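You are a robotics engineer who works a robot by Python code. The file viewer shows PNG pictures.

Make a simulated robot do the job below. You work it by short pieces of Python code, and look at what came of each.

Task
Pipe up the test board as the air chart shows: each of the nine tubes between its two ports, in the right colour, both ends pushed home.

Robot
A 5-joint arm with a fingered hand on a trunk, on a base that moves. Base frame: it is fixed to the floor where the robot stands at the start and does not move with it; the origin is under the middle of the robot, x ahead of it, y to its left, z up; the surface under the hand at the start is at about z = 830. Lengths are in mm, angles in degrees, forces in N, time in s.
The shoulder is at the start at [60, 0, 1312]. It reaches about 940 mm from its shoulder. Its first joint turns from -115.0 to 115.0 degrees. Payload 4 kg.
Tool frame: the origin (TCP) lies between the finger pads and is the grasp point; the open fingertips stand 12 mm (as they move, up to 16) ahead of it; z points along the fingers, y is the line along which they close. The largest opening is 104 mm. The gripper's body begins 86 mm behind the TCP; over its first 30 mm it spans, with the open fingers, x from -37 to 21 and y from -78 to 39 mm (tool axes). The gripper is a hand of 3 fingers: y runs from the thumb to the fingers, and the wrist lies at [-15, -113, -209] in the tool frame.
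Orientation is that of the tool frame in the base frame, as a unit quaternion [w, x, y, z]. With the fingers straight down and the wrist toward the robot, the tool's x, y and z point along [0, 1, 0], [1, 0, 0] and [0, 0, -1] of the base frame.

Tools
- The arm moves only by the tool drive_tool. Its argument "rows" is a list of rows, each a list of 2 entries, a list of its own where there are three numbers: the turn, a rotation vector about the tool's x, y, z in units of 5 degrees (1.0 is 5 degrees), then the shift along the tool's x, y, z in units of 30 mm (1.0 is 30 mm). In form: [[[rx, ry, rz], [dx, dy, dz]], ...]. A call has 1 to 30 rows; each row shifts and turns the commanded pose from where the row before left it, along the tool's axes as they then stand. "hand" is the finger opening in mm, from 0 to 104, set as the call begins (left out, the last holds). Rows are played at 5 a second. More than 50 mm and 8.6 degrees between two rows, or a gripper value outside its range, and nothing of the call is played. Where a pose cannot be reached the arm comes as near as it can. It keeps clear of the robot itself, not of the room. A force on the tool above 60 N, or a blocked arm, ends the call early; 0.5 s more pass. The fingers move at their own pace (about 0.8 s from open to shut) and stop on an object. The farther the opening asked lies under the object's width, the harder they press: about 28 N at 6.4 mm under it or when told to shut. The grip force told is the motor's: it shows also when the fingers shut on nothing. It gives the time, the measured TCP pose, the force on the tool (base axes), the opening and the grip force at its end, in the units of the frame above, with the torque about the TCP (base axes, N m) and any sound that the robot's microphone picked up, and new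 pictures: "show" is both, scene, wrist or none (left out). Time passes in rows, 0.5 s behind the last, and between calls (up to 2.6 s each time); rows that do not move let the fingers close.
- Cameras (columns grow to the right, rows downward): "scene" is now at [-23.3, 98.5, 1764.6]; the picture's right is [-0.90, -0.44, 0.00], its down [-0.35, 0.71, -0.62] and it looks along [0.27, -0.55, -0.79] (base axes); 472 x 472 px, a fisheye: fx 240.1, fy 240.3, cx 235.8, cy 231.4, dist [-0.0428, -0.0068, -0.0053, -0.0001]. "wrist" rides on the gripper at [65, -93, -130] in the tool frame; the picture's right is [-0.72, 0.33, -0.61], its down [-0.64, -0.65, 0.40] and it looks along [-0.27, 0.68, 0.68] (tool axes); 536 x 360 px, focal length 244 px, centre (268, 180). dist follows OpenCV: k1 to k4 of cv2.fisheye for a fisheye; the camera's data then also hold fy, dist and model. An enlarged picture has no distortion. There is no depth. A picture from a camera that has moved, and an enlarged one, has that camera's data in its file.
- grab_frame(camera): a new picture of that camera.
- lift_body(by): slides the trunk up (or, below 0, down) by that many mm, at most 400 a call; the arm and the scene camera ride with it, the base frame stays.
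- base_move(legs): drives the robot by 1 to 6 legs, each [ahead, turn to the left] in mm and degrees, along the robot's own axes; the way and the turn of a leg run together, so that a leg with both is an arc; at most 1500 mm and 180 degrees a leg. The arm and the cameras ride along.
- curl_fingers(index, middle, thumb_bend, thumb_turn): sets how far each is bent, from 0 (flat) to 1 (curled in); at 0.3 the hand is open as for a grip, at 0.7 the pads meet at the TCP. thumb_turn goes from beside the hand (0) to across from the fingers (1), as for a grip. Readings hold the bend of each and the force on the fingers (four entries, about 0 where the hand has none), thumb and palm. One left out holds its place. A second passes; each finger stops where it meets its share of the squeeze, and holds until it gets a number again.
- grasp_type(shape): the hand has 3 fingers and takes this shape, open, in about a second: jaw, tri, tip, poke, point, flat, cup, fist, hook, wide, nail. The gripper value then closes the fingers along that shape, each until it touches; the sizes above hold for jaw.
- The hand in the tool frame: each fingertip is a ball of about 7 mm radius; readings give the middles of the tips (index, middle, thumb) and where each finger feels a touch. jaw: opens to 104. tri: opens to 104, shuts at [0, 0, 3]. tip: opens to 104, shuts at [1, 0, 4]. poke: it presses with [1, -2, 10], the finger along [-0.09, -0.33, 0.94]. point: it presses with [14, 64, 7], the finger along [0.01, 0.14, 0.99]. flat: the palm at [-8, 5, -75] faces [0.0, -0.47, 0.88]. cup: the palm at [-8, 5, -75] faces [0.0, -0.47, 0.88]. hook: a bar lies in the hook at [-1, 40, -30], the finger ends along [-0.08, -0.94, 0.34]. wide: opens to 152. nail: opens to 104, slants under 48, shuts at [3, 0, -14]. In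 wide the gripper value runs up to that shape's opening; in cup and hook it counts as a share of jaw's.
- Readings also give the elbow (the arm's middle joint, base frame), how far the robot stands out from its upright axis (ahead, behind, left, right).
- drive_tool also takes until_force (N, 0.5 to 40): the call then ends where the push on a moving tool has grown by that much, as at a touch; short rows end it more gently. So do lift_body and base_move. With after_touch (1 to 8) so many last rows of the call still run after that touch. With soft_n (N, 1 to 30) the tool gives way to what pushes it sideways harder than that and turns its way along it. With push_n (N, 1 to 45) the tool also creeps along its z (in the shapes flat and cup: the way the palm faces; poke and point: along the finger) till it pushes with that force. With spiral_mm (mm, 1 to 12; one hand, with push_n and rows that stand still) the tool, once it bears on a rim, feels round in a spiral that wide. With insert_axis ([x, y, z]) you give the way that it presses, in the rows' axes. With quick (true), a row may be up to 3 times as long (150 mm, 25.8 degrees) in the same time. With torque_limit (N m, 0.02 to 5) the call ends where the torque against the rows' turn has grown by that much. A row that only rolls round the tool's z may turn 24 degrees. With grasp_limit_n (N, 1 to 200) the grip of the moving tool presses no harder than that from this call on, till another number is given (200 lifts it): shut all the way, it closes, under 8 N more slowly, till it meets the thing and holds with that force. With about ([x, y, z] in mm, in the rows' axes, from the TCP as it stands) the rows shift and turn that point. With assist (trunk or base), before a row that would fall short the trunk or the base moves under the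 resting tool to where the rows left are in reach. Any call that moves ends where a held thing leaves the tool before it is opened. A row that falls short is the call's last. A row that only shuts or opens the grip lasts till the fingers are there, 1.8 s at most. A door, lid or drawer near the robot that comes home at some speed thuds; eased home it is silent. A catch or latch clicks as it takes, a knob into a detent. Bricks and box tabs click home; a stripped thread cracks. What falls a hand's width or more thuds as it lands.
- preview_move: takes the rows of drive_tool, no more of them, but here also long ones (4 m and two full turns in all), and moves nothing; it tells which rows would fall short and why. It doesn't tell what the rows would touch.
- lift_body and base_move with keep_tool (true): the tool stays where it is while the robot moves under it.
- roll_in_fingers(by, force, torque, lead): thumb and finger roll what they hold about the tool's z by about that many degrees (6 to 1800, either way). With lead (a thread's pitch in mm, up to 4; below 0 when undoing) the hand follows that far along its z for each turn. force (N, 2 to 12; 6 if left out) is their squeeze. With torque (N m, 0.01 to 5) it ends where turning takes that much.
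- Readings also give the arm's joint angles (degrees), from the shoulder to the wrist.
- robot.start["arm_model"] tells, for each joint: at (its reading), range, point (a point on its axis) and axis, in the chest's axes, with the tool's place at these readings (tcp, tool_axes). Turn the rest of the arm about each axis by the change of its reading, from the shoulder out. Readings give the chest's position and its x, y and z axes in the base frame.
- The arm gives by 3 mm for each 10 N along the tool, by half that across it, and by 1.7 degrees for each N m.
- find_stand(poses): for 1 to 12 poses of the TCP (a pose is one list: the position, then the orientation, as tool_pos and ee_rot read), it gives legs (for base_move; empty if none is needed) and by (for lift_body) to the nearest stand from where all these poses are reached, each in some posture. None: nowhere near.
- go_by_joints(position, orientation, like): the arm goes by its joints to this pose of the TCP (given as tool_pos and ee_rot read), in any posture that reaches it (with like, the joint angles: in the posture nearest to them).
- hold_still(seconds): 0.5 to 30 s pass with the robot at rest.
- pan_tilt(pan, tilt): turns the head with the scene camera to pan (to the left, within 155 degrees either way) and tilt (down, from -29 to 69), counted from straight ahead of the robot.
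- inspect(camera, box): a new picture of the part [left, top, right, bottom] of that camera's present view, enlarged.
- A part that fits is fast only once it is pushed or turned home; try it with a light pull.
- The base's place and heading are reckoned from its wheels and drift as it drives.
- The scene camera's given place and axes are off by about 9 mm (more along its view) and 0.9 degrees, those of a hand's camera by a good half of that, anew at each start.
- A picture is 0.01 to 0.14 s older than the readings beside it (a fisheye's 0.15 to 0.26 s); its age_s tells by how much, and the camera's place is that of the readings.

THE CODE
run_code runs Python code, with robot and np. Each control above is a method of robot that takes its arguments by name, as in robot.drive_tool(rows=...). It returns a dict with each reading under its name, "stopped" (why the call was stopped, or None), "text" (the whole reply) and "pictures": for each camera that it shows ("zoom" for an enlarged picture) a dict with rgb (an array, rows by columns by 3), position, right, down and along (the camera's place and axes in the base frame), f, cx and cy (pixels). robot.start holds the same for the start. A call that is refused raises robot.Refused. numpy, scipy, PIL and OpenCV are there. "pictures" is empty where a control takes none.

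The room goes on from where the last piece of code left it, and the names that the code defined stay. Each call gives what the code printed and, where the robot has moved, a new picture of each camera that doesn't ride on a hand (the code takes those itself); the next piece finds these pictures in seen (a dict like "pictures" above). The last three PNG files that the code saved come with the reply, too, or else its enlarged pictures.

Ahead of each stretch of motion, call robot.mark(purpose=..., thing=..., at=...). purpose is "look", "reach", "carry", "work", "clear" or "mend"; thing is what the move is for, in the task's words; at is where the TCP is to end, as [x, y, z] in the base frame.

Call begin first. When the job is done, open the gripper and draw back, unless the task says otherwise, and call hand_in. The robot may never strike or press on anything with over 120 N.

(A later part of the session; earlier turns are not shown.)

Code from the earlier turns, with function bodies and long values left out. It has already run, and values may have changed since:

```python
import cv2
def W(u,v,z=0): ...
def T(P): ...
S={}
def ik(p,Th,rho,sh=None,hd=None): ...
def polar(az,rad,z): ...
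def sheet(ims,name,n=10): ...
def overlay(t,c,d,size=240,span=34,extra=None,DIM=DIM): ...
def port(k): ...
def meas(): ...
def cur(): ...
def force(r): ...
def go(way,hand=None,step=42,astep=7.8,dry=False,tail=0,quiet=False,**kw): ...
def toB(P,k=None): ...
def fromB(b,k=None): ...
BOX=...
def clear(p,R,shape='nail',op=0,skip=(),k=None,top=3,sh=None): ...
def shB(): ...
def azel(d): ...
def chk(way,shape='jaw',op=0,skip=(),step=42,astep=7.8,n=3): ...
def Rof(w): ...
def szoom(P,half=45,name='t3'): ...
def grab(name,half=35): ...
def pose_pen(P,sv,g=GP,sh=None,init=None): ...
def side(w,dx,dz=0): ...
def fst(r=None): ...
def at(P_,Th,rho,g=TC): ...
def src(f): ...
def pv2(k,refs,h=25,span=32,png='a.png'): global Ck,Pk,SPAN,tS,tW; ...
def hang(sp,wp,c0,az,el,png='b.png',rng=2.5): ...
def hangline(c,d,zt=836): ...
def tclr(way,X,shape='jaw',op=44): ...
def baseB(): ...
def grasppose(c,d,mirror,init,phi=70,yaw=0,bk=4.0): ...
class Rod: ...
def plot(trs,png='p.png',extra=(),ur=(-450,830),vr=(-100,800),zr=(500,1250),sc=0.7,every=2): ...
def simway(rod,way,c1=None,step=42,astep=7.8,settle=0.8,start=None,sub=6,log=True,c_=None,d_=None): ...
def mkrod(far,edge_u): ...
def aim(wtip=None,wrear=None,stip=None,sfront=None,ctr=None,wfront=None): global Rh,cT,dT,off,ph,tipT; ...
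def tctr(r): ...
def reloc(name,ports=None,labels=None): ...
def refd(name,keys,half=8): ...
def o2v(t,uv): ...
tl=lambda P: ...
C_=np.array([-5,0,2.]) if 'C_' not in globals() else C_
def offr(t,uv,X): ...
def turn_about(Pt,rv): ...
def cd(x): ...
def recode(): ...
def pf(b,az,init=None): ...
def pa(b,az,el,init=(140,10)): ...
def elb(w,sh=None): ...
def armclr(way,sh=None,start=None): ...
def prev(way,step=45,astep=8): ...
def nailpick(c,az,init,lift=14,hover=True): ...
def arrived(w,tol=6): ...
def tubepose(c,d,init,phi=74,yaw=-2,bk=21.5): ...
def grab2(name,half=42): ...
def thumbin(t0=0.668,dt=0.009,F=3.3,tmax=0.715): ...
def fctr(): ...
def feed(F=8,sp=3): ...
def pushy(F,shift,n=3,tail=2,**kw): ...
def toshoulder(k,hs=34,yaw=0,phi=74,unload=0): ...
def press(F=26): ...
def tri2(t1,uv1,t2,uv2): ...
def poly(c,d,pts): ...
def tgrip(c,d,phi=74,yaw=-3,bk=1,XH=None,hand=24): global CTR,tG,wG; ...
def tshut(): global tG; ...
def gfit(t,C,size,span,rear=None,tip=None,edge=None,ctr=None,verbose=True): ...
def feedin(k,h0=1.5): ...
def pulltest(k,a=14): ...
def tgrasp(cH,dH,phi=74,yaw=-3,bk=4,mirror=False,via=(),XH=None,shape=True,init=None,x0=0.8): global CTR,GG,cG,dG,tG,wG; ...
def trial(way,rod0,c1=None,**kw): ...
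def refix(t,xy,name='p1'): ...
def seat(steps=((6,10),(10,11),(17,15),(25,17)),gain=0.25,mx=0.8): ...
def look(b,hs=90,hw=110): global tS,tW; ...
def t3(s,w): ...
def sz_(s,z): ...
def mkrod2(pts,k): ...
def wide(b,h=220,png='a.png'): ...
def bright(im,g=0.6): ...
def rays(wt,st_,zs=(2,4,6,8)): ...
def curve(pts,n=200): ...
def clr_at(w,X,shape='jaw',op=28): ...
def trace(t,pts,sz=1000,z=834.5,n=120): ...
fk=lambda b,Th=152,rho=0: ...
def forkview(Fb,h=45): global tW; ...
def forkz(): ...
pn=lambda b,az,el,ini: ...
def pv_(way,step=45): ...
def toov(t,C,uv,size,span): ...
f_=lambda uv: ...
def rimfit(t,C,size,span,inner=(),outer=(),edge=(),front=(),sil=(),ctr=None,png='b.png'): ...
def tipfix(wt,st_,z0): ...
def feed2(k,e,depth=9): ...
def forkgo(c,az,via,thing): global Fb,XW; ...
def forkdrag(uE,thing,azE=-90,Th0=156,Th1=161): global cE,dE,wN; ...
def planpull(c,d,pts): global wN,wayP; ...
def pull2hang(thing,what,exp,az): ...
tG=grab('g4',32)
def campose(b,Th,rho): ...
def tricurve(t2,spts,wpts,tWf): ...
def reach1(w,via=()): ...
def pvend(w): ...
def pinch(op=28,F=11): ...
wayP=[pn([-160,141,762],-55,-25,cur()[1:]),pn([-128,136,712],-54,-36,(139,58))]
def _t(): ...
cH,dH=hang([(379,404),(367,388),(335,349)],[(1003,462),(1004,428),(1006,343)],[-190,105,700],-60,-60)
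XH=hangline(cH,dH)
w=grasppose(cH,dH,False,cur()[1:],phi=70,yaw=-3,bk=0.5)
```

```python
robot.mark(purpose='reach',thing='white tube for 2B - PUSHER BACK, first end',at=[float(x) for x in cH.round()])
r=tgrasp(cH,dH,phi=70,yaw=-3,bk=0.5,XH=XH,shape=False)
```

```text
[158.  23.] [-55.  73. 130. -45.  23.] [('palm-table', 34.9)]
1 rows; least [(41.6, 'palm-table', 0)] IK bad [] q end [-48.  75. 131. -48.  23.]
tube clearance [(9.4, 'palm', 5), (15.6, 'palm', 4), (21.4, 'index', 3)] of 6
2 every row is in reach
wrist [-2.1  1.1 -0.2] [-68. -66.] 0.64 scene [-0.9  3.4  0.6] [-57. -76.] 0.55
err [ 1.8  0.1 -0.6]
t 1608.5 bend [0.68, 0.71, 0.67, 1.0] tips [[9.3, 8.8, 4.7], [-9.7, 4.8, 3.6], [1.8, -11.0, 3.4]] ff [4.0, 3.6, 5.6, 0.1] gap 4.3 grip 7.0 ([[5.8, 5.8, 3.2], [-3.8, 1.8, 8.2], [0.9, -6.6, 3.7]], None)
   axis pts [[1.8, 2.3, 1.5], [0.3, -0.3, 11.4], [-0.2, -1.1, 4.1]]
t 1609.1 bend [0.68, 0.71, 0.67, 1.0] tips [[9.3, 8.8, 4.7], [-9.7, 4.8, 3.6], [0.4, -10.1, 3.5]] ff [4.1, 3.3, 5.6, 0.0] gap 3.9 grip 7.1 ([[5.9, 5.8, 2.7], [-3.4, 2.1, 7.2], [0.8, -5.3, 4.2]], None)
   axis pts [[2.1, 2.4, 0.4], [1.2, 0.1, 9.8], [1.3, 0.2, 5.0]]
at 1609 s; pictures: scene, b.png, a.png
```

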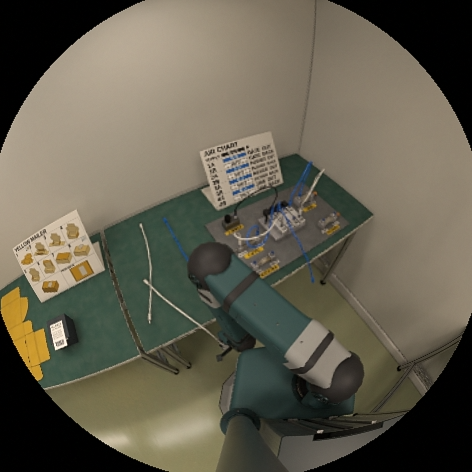

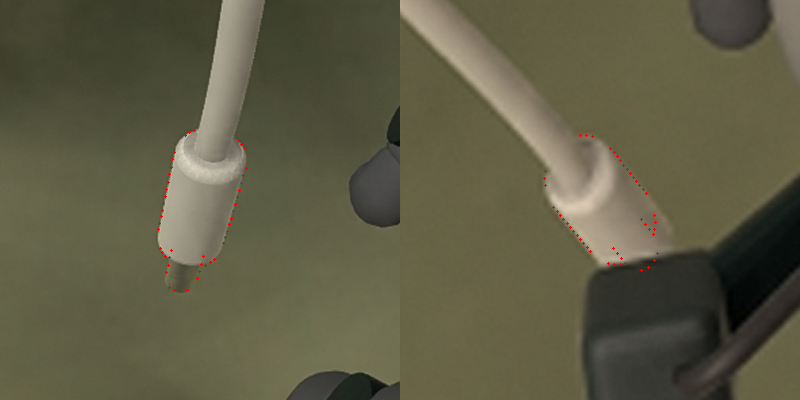

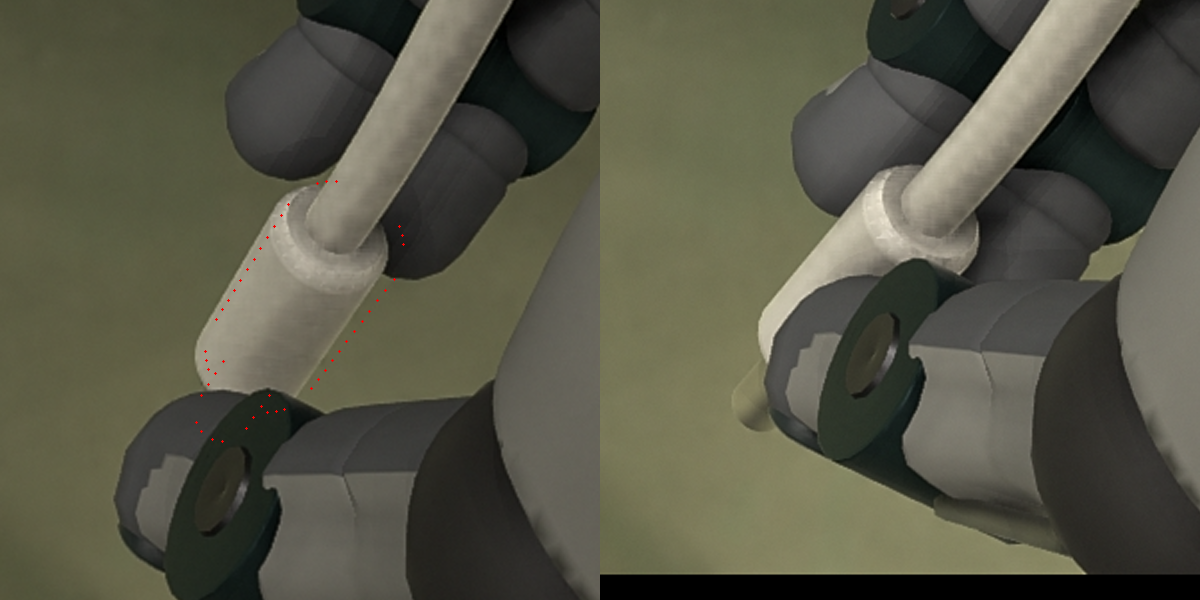

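```python
CTR=(fctr()+tctr(r))/2; dT=meas()[1].T@dG; print(CTR.round(1),dT.round(2))
cT,dT=gfit(tG,C_,600,30,rear=(928-600,216),tip=(752-600,410)); tipT=cT+26*dT
sheet([overlay(tG,cT,dT,600,30)],'a.png',1)
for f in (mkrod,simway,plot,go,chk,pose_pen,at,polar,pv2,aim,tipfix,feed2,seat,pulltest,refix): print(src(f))
```

```text
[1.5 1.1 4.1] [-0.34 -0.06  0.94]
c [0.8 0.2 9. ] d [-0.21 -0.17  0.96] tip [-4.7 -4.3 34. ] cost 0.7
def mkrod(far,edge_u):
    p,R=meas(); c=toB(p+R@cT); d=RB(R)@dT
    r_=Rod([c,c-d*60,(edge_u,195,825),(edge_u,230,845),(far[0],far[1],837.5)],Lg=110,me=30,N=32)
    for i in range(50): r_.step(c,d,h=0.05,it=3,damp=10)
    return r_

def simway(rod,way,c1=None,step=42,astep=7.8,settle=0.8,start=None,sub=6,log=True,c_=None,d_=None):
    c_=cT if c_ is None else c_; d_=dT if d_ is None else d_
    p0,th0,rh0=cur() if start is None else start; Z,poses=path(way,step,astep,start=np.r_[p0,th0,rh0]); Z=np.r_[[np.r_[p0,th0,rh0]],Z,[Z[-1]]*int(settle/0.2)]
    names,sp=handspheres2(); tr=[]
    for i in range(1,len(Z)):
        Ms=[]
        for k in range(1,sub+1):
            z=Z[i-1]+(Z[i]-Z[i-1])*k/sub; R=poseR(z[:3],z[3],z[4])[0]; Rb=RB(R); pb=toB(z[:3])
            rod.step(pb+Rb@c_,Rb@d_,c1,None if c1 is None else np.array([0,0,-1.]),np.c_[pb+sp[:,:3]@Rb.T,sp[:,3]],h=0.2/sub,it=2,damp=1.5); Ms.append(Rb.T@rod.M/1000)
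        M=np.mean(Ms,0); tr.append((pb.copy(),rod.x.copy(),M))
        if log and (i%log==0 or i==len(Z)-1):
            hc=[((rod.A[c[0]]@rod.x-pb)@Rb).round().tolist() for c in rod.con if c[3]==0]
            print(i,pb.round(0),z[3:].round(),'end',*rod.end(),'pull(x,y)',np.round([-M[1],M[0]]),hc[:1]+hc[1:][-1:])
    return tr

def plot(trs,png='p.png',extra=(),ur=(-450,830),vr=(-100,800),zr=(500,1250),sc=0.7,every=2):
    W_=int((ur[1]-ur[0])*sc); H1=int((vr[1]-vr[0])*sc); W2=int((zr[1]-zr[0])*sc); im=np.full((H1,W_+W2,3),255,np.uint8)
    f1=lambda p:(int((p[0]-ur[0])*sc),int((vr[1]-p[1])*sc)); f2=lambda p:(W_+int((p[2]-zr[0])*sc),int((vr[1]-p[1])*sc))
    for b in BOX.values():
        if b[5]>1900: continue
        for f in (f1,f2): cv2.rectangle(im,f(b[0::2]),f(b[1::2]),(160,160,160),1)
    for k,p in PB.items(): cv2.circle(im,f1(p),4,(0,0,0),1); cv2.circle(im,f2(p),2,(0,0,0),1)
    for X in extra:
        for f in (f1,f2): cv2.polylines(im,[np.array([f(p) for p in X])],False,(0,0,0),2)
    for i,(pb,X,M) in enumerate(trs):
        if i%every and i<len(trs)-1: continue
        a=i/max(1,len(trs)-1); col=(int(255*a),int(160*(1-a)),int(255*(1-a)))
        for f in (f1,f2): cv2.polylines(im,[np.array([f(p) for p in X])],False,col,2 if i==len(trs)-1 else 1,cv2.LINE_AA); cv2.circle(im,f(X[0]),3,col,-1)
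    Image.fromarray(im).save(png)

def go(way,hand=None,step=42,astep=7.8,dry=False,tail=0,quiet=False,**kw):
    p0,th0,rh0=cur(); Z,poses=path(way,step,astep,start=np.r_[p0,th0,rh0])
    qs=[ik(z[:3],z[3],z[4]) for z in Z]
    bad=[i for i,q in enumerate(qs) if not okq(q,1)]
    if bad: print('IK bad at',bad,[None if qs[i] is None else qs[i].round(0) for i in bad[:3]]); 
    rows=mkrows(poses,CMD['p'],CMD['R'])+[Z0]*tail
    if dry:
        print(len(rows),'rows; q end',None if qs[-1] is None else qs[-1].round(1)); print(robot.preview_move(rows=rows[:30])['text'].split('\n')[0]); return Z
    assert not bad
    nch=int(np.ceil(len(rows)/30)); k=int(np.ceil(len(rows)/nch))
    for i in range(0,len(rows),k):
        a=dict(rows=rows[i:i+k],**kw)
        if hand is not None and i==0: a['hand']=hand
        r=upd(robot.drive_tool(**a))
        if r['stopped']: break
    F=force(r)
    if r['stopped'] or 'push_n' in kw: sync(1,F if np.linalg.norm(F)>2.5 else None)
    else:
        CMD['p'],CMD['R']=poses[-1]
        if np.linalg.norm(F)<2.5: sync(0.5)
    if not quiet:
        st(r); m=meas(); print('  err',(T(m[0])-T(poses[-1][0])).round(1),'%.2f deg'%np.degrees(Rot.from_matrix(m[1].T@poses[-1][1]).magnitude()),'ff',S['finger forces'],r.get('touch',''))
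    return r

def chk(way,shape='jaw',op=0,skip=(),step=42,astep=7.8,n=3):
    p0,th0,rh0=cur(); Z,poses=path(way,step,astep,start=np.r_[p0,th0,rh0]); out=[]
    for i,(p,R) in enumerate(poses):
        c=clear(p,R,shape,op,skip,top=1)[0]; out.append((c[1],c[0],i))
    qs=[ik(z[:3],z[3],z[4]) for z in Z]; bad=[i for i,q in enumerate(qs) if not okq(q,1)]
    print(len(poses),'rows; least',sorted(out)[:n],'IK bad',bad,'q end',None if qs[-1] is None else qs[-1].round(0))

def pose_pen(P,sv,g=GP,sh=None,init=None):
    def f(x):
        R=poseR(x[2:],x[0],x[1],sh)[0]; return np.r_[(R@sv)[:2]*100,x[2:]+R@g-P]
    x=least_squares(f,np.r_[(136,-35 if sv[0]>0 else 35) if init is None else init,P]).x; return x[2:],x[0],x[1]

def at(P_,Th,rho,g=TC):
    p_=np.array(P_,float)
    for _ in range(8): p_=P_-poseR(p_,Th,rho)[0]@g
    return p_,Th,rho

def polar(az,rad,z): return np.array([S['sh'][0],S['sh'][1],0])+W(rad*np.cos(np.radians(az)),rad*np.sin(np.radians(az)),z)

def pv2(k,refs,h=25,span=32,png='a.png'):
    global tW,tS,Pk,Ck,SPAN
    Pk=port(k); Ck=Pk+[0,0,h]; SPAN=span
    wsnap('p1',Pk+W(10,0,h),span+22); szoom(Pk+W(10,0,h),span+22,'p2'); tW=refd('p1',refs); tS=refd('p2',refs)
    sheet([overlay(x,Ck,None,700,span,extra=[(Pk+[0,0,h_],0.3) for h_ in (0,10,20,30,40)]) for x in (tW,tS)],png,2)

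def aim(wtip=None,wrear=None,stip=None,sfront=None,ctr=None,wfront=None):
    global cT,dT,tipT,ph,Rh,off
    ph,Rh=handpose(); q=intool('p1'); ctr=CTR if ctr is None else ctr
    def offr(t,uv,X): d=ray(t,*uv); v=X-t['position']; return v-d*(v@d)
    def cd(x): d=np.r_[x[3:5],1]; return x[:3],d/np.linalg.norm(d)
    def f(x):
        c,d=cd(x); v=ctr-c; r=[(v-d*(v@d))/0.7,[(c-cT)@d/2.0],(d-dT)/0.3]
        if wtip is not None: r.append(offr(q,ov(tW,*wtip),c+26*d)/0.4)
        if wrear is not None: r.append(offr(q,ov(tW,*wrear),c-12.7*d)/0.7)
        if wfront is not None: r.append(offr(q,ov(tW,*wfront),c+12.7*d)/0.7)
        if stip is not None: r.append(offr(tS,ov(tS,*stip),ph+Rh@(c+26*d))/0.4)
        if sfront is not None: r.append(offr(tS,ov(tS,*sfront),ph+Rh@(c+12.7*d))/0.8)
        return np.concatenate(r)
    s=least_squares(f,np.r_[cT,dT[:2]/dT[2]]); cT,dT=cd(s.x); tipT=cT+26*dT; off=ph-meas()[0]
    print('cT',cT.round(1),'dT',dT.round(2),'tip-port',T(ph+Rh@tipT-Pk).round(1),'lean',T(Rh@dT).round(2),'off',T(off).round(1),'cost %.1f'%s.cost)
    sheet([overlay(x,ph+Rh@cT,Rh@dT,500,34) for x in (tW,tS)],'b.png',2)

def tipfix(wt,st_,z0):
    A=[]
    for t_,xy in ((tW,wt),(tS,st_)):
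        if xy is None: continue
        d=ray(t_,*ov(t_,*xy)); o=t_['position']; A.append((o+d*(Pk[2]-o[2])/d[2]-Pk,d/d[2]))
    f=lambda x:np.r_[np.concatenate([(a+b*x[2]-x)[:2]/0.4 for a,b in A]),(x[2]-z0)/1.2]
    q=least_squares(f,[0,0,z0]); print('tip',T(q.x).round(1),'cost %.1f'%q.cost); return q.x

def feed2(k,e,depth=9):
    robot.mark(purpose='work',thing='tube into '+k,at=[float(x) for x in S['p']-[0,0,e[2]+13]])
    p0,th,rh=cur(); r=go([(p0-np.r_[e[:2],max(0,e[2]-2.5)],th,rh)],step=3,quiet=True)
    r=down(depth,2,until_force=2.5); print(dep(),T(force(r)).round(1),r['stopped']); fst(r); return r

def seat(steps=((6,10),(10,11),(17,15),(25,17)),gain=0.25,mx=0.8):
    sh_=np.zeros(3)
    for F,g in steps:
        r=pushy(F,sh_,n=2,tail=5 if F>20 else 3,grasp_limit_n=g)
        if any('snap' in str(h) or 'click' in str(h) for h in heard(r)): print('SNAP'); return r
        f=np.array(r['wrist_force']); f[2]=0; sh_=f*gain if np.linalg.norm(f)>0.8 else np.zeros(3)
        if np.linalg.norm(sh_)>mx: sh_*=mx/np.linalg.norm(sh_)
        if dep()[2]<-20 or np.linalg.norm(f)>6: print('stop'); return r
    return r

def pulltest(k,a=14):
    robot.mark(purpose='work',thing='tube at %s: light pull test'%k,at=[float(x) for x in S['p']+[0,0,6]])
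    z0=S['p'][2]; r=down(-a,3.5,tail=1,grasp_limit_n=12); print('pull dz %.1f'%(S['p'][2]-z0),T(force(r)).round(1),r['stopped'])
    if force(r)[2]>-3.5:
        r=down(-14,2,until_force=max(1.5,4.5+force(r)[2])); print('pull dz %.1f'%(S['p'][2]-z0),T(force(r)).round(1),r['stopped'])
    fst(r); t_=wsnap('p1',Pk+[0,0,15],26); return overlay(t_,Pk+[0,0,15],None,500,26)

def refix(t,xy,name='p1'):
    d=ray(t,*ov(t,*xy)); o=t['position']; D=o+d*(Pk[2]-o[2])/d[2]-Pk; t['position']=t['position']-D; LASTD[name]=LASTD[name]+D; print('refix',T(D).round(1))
at 1609 s; pictures: a.png
```

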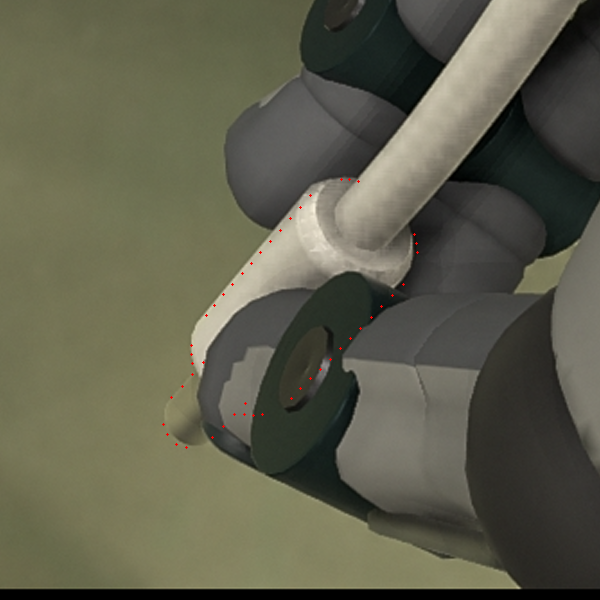

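```python
t1=szoom(fromB([296,400,920]),130,'k1'); t2=szoom(fromB([-300,380,840]),230,'k2'); t3_=szoom(fromB([300,300,860]),300,'k3')
sheet([cv2.resize(np.asarray(t['rgb']),(700,700),interpolation=cv2.INTER_CUBIC) for t in (t1,t2,t3_)],'a.png',3)
print(shB(),baseB() if callable(baseB) else baseB)
print(list(BOX.items()))
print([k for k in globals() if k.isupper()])
```

```text
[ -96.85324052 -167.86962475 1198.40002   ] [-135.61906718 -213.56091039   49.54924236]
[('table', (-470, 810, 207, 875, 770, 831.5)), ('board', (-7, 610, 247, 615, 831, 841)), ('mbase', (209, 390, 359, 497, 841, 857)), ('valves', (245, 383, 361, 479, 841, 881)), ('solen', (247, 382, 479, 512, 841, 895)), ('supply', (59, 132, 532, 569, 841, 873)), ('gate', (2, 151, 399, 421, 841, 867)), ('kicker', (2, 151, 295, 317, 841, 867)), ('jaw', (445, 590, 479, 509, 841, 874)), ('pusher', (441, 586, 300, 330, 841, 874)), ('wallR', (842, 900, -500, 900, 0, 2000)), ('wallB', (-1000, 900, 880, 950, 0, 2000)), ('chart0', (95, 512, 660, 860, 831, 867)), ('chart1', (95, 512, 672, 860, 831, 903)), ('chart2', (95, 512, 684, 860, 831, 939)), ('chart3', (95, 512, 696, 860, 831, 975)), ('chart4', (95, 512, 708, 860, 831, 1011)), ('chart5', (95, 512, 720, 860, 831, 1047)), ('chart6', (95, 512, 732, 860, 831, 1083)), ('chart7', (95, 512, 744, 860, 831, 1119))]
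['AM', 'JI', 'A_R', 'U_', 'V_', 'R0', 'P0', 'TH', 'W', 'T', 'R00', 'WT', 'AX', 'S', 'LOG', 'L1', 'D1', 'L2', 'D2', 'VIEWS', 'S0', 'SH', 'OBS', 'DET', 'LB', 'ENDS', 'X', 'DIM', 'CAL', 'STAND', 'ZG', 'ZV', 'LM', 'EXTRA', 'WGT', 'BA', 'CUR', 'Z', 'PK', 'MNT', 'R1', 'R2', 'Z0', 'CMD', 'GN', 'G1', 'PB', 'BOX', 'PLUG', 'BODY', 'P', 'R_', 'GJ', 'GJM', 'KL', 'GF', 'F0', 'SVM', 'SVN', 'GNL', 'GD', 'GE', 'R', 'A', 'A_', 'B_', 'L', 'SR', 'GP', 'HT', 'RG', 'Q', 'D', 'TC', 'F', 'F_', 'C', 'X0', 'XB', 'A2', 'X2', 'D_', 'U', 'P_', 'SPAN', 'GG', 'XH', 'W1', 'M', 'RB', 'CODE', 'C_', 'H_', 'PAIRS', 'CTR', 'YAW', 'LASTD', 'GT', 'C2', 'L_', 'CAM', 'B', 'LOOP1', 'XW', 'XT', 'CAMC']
at 1609 s; pictures: none, as the robot has not moved
```

View a.png

```text
The path a.png is not an absolute path, it should start with `/`. Maybe you meant /a.png?
```

```python
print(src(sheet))
sheet([cv2.resize(np.asarray(t['rgb']),(700,700),interpolation=cv2.INTER_CUBIC) for t in (t1,t2)],'a.png',2)
sheet([cv2.resize(np.asarray(t['rgb']),(800,800),interpolation=cv2.INTER_CUBIC) for t in (t3_,)],'b.png',1)
```

```text
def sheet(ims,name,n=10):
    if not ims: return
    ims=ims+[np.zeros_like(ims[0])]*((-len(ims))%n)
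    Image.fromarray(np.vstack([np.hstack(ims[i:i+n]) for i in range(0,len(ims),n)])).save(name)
at 1609 s; pictures: a.png, b.png
```

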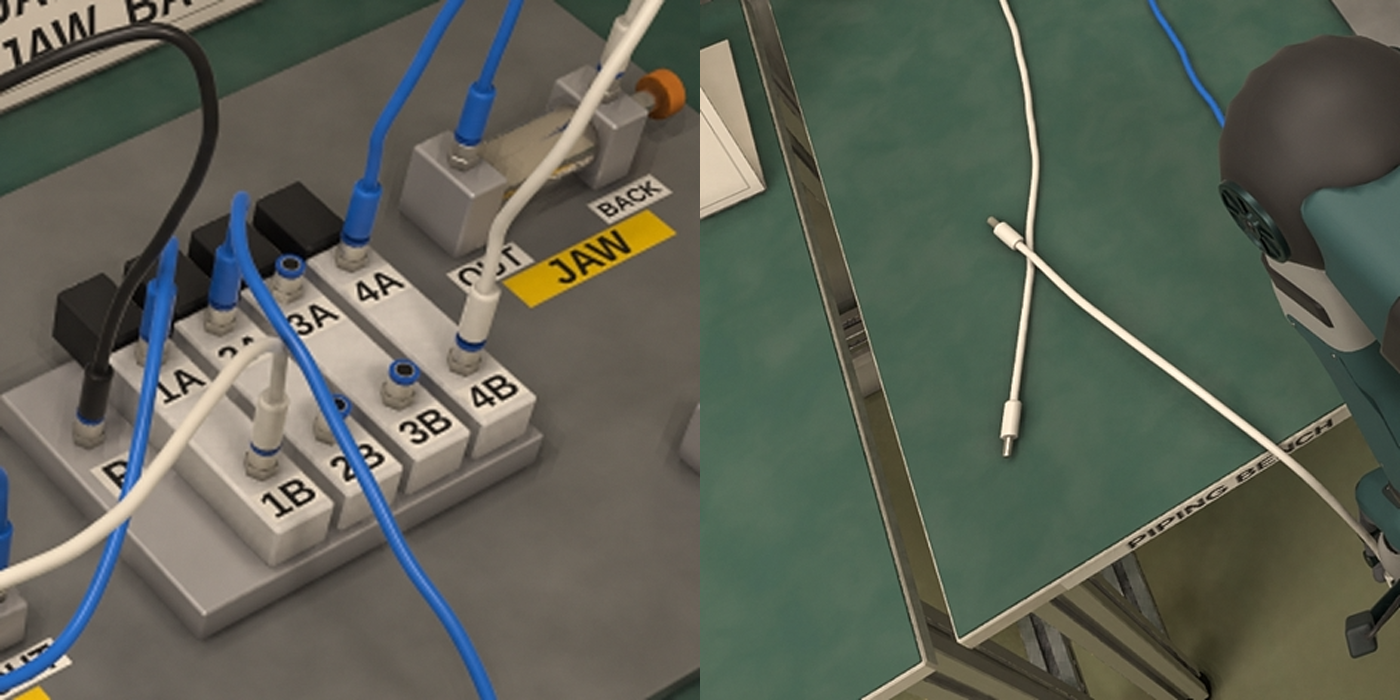

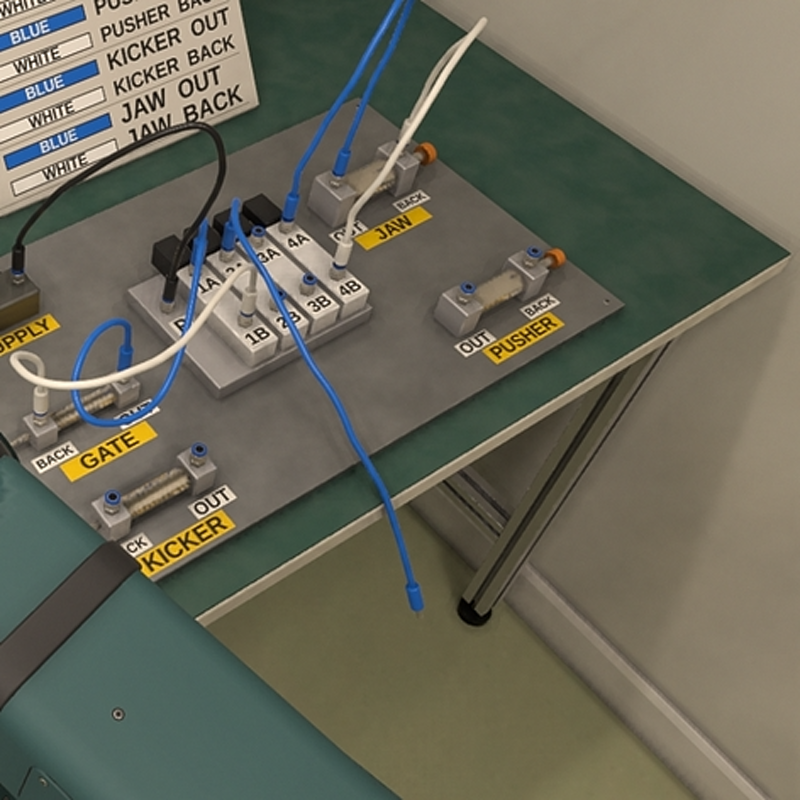

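```python
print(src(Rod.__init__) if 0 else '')
p0=toB(cur()[0]); print(p0.round(),cur()[1:])
up=[(fromB([-186,122,810]),166,22),(fromB([-186,160,885]),165,15),(fromB([-190,240,1000]),153,5),(fromB([-170,255,1140]),146,-5),(polar(85,430,1270),138,-12)]
sw=[(polar(52,435,1278),138,-15),(polar(24,440,1235),142,-15),(polar(14,460,1190),144,-15)]
print([toB(w[0]).round() for w in up+sw])
chk(up+sw,'jaw',4,step=36); print(pv_(up))
rod=mkrod((-365,440),-240)
tr=simway(rod,up+sw,step=36,log=3); plot(tr)
```

```text
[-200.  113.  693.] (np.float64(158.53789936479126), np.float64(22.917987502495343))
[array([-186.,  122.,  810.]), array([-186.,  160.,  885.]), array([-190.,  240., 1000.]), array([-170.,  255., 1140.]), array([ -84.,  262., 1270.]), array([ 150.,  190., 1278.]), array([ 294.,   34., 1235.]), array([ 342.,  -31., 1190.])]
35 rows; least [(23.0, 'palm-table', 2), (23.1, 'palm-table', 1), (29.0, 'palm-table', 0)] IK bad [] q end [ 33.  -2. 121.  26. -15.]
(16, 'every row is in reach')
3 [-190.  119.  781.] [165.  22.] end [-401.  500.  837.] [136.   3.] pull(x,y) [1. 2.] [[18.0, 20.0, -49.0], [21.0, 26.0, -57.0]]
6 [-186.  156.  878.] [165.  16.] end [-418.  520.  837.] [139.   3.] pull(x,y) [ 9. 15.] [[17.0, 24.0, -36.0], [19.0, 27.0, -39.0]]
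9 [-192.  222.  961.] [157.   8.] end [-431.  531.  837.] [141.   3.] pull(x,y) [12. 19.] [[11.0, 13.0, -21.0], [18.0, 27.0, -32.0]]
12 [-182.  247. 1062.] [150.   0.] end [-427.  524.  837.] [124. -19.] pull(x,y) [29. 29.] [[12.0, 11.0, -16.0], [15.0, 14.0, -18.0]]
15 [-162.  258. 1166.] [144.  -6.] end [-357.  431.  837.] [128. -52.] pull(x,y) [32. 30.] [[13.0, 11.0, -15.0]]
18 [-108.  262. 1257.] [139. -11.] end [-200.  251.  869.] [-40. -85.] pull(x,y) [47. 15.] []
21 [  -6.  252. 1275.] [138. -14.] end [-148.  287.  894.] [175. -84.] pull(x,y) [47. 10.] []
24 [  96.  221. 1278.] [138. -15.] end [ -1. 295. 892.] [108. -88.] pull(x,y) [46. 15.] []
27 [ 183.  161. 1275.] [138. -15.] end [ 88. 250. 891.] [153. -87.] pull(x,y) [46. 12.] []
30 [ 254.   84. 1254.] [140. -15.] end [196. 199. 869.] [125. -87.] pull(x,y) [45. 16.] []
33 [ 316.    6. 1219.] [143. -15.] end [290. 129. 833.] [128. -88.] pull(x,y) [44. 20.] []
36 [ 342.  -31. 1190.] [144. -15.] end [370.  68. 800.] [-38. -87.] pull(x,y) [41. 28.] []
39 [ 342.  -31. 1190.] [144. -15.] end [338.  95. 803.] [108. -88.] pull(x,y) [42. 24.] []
at 1609 s; pictures: scene, p.png
```

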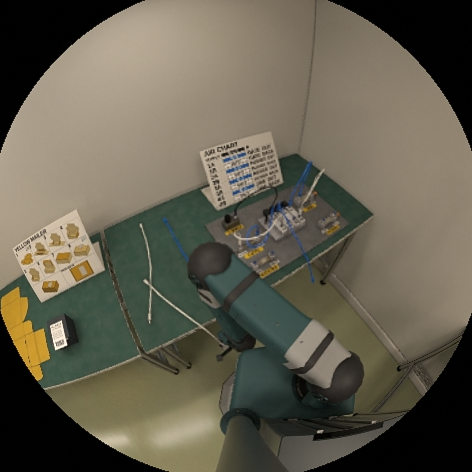

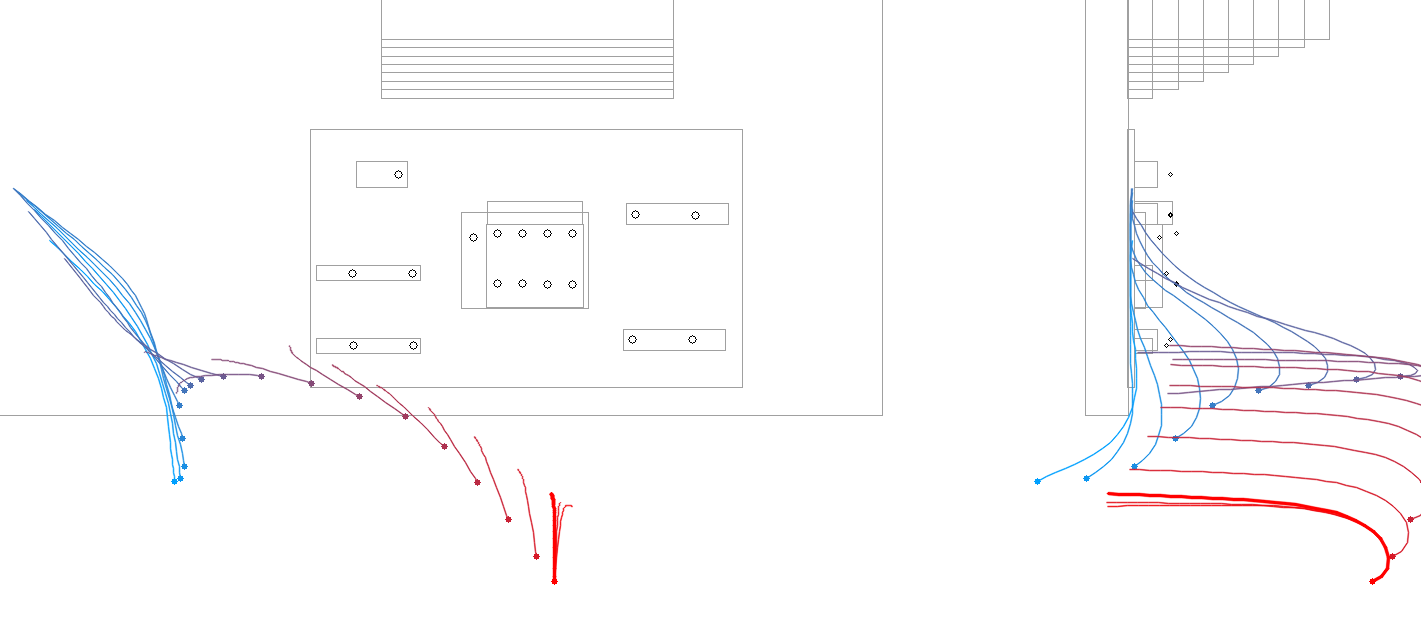

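```python
up=[(fromB([-186,122,810]),166,22),(fromB([-186,158,885]),165,15),(fromB([-185,232,1000]),153,5),(fromB([-165,250,1140]),146,-5),(polar(84,425,1280),138,-12)]
sw=[(polar(52,425,1290),137,-15),(polar(24,440,1245),141,-15),(polar(12,470,1190),144,-15)]
chk(up+sw,'jaw',4,step=36); print(pv_(up),pv_(up[-1:]+sw))
robot.mark(purpose='carry',thing='white tube for 2B - PUSHER BACK, first end',at=[float(x) for x in (port('2B')+[0,0,45]).round()])
r=go(up+sw,step=36,quiet=True); print(r['stopped'],arrived(sw[-1])); fst(r)
tG2=grab('g4',32); t1=szoom(fromB([330,120,950]),330,'k1')
sheet([overlay(tG2,cT,dT,700,30),cv2.resize(np.asarray(t1['rgb']),(700,700),interpolation=cv2.INTER_CUBIC)],'a.png',2)
```

```text
35 rows; least [(23.0, 'palm-table', 1), (23.1, 'palm-table', 2), (28.9, 'palm-table', 0)] IK bad [21] q end [ 35.  -1. 119.  26. -15.]
(16, 'every row is in reach') (28, "would fall short: row 2, 3, 4, 5, 6, 17, 20, 23 (row 2: the arm would meet the robot's body; short by 11.0 mm and 1.0 degrees; ano")
IK bad at [21] [array([-21., -17., 121.,  34., -14.])]
Traceback (most recent call last):
  File "code648", line 5, in <module>
    r=go(up+sw,step=36,quiet=True); print(r['stopped'],arrived(sw[-1])); fst(r)
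  File "code28", line 21, in go
    assert not bad
           ^^^^^^^
AssertionError
at 1609 s; pictures: scene
```

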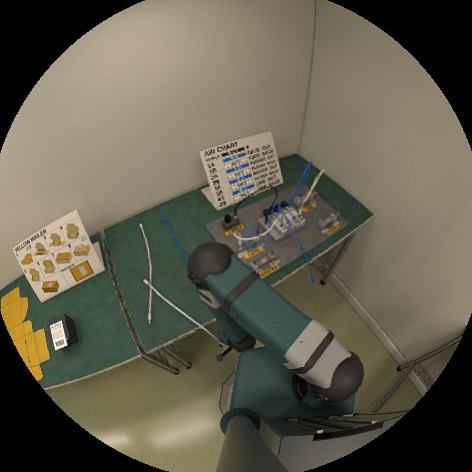

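```python
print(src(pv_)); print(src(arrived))
up=[(fromB([-186,122,810]),166,22),(fromB([-186,158,885]),165,15),(fromB([-187,236,1000]),153,5),(fromB([-168,254,1140]),146,-5),(polar(84,430,1272),138,-12)]
sw=[(polar(52,435,1280),138,-15),(polar(24,440,1240),142,-15),(polar(12,470,1190),144,-15)]
chk(up+sw,'jaw',4,step=36); print(pv_(up+sw))
```

```text
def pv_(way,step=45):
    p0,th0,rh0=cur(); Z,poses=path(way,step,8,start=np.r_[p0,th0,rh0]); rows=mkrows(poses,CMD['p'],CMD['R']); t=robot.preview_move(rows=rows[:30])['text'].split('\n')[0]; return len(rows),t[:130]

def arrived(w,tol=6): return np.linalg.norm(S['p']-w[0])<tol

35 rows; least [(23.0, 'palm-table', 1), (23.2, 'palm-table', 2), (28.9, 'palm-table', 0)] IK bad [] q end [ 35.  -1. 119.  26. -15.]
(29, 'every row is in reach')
at 1609 s; pictures: scene
```

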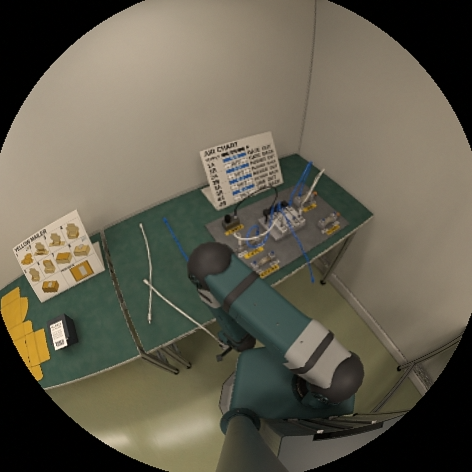

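```python
robot.mark(purpose='carry',thing='white tube for 2B - PUSHER BACK, first end',at=[float(x) for x in (port('2B')+[0,0,45]).round()])
r=go(up+sw,step=36,quiet=True); print(r['stopped'],arrived(sw[-1])); fst(r)
tG2=grab('g4',32); t1=szoom(fromB([330,120,950]),330,'k1')
sheet([overlay(tG2,cT,dT,700,30),cv2.resize(np.asarray(t1['rgb']),(700,700),interpolation=cv2.INTER_CUBIC)],'a.png',2)
```

```text
None True
t 1617.2 bend [0.66, 0.72, 0.68, 1.0] tips [[9.3, 10.1, 5.2], [-9.1, 2.1, 2.4], [0.0, -9.4, 3.2]] ff [6.5, 3.6, 4.8, 0.1] gap 2.5 grip 7.0 ([[7.1, 6.5, 1.8], [-5.1, 0.4, 6.3], [0.1, -4.4, 4.1]], None)
at 1619 s; pictures: scene, a.png
```

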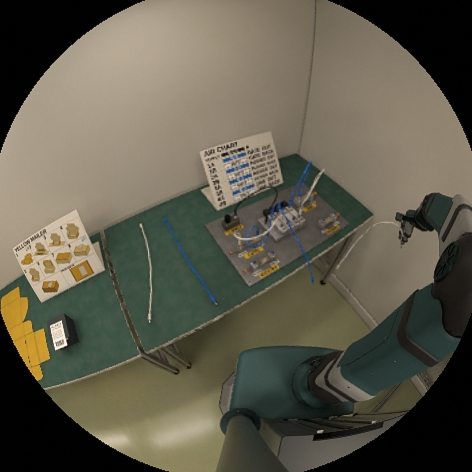

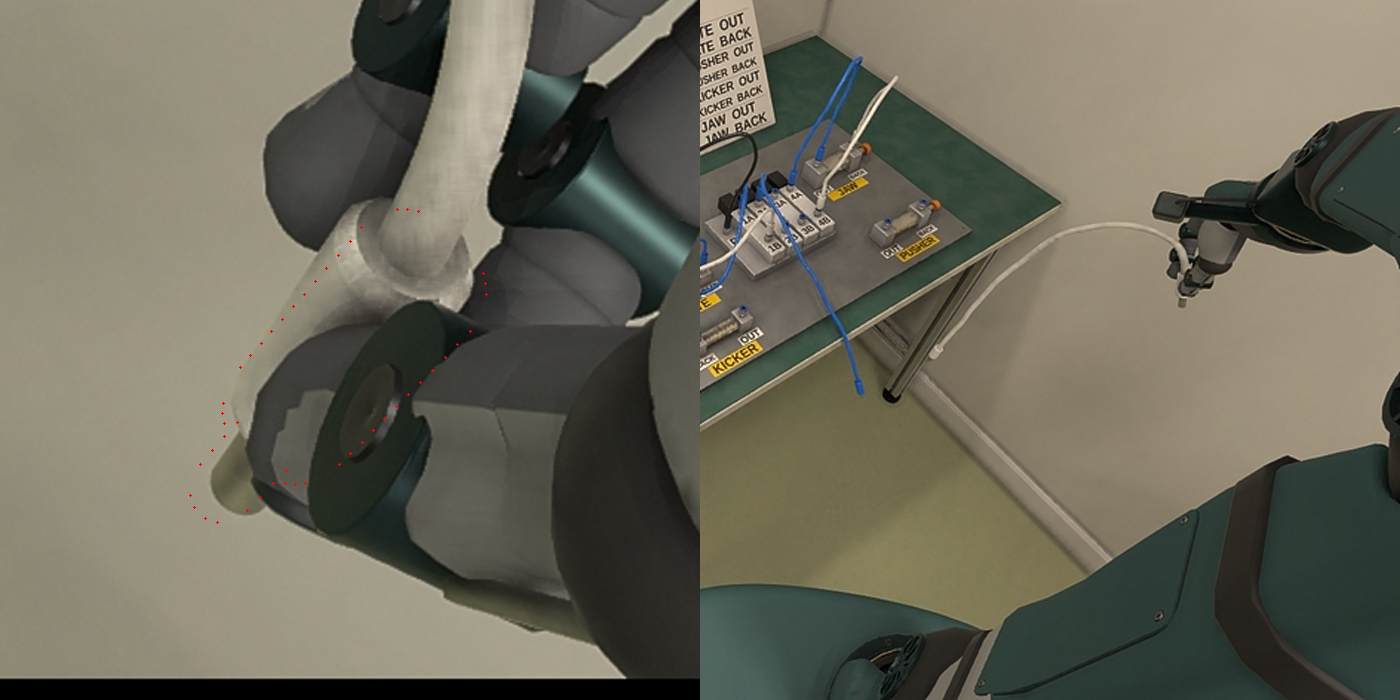

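```python
CTR=(fctr()+tctr(r))/2
cT,dT=gfit(tG2,meas()[0]*0+ (meas()[0]+meas()[1]@cT) if 0 else cT,700,30,rear=(415,250),tip=(240,487)); tipT=cT+26*dT
Pk=port('2B'); wp=pose_pen(Pk+[0,0,16],dT,tipT,init=(140,5)); print(toB(wp[0]).round(),wp[1:],ik(*wp).round(),clear(wp[0],Rof(wp),'jaw',4,top=4))
print('cam',toB(wp[0]+Rof(wp)@np.array([65,-93,-130.])).round())
import copy
dn=[(polar(12,490,1075),146,-15),(fromB([400,110,1035]),146,-15),(fromB([368,270,1025]),143,-6),(fromB([318,372,1000]),wp[1]+1,wp[2]-2),(wp[0]+[0,0,22],wp[1],wp[2])]
chk(dn,'jaw',4,step=34); print(pv_(dn))
rod2=copy.deepcopy(rod); tr=simway(rod2,dn+[wp],step=34,log=3); plot(tr,ur=(-100,830),vr=(-100,700),sc=0.8)
```

```text
c [0.9 1.5 8.9] d [-0.28 -0.15  0.95] tip [-6.4 -2.5 33.6] cost 1.2
[296. 390. 951.] (np.float64(131.71829815226113), np.float64(21.85484441440324)) [ -3.  50.  94. -12.  22.] [('thumb-1Bt', 14.6), ('thumb-1B', 19.7), ('middle-4Bt', 27.4), ('thumb-2B', 39.4)]
cam [ 188.  346. 1078.]
19 rows; least [(14.6, 'thumb-1Bt', 18), (25.4, 'thumb-1Bt', 17), (29.2, 'middle-4Bt', 16)] IK bad [] q end [ -3.  47.  94. -10.  22.]
(15, 'every row is in reach')
3 [ 366.  -43. 1109.] [146. -15.] end [364.  65. 718.] [-120.  -89.] pull(x,y) [44. 20.] []
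6 [ 392.   15. 1050.] [146. -15.] end [390. 109. 656.] [-80. -87.] pull(x,y) [43. 23.] []
9 [ 400.  112. 1035.] [146. -15.] end [379. 210. 645.] [104. -86.] pull(x,y) [41. 22.] []
12 [ 387.  210. 1029.] [145. -11.] end [392. 167. 645.] [-72. -82.] pull(x,y) [42. 17.] []
15 [ 353.  302. 1021.] [141.   1.] end [402. 182. 676.] [-18. -66.] pull(x,y) [ 34. -37.] [[13.0, -28.0, -24.0], [14.0, -33.0, -24.0]]
18 [310. 381. 993.] [132.  21.] end [313. 156. 687.] [-63. -72.] pull(x,y) [ 11. -47.] [[14.0, -31.0, -28.0], [12.0, -41.0, -28.0]]
21 [296. 390. 951.] [132.  22.] end [316. 162. 686.] [-51. -73.] pull(x,y) [ 10. -36.] [[16.0, -39.0, -40.0], [15.0, -43.0, -40.0]]
24 [296. 390. 951.] [132.  22.] end [315. 161. 686.] [-52. -73.] pull(x,y) [ 10. -36.] [[16.0, -39.0, -40.0], [15.0, -43.0, -40.0]]
at 1622 s; pictures: scene, p.png
```

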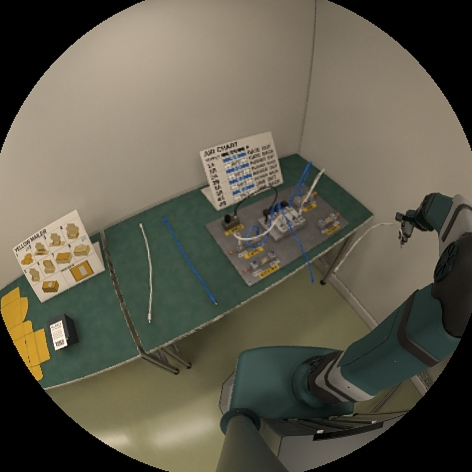

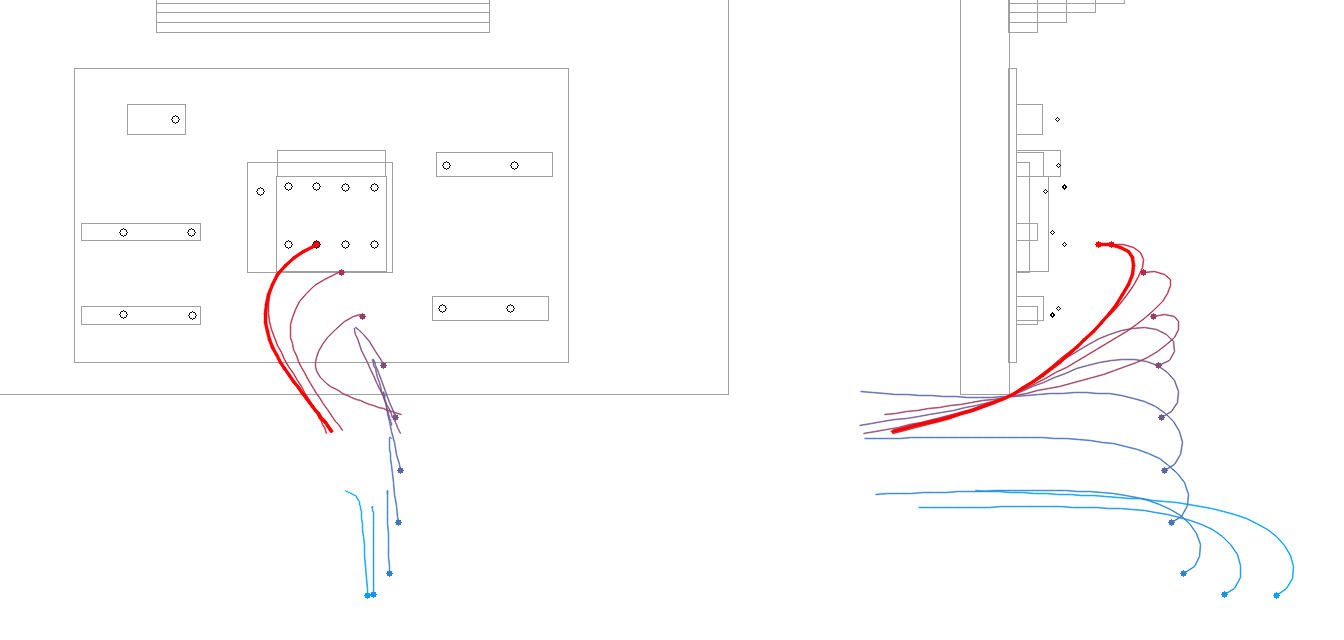

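```python
dn=[(polar(12,495,1075),146,-15),(fromB([415,110,1035]),146,-15),(fromB([385,270,1025]),143,-6),(fromB([326,372,1003]),wp[1]+1,wp[2]-2),(wp[0]+[0,0,22]+W(6,0,0),wp[1],wp[2])]
chk(dn+[wp],'jaw',4,step=34); print(pv_(dn+[wp]))
r=go(dn,step=34,quiet=True); print(r['stopped'],arrived(dn[-1])); fst(r); print(T(force(r)).round(1))
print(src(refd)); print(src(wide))
tG2=grab('g4',32); t1=szoom(fromB([310,370,930]),120,'k1')
sheet([overlay(tG2,cT,dT,700,30),cv2.resize(np.asarray(t1['rgb']),(700,700),interpolation=cv2.INTER_CUBIC)],'a.png',2)
```

```text
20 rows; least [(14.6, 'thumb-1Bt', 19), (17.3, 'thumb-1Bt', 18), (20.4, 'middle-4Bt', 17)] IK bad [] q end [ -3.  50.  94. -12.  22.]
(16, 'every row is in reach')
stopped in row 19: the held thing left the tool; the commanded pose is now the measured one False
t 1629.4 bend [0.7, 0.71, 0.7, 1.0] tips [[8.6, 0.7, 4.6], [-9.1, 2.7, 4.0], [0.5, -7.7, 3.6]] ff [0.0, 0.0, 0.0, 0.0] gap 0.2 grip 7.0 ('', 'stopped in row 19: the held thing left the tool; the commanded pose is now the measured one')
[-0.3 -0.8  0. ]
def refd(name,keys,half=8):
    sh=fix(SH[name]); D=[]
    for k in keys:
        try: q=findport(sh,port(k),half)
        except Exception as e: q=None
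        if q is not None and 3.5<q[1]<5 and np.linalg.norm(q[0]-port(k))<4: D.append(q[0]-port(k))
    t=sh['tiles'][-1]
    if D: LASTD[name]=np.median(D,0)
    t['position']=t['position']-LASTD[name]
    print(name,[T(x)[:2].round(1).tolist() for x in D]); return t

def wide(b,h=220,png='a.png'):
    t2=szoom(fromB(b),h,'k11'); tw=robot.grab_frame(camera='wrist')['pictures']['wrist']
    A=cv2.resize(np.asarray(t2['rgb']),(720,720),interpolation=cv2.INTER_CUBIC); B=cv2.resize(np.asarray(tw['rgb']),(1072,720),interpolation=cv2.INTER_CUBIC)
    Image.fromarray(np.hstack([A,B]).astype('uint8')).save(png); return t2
at 1631 s; pictures: scene, a.png
```

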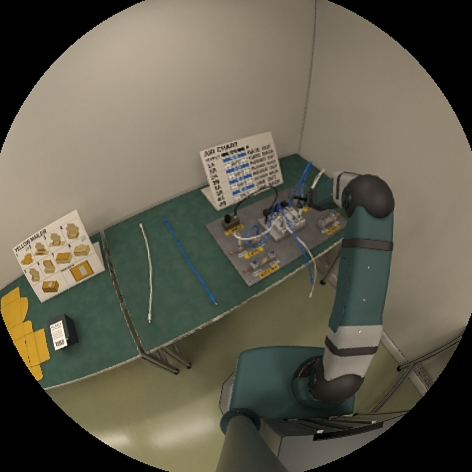

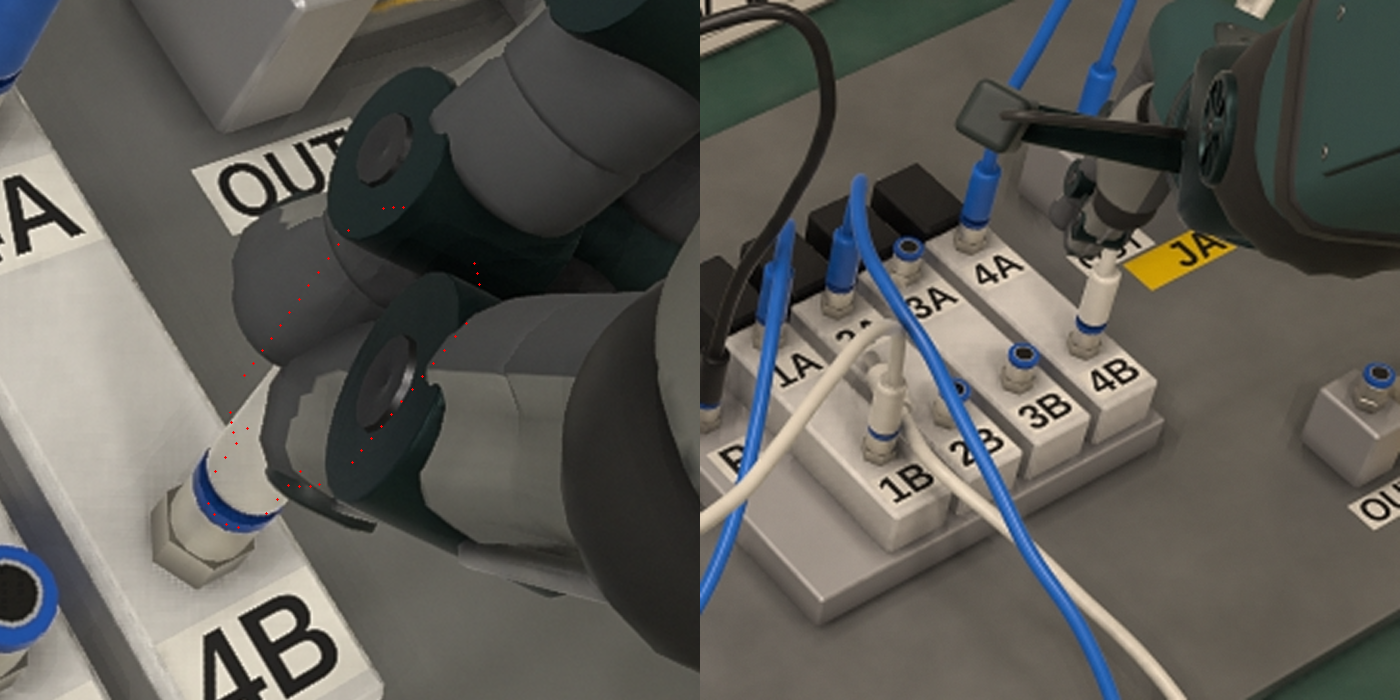

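```python
print(toB(S['p']).round(),cur()[1:])
t2=wide([310,260,840],260)
t1=szoom(fromB([290,150,740]),130,'k1'); t3_=szoom(fromB([280,410,895]),60,'k2')
sheet([cv2.resize(np.asarray(t['rgb']),(700,700),interpolation=cv2.INTER_CUBIC) for t in (t1,t3_)],'b.png',2)
```

```text
[322. 372. 995.] (np.float64(132.76512129076792), np.float64(20.266963703456064))
at 1636 s; pictures: a.png, b.png
```

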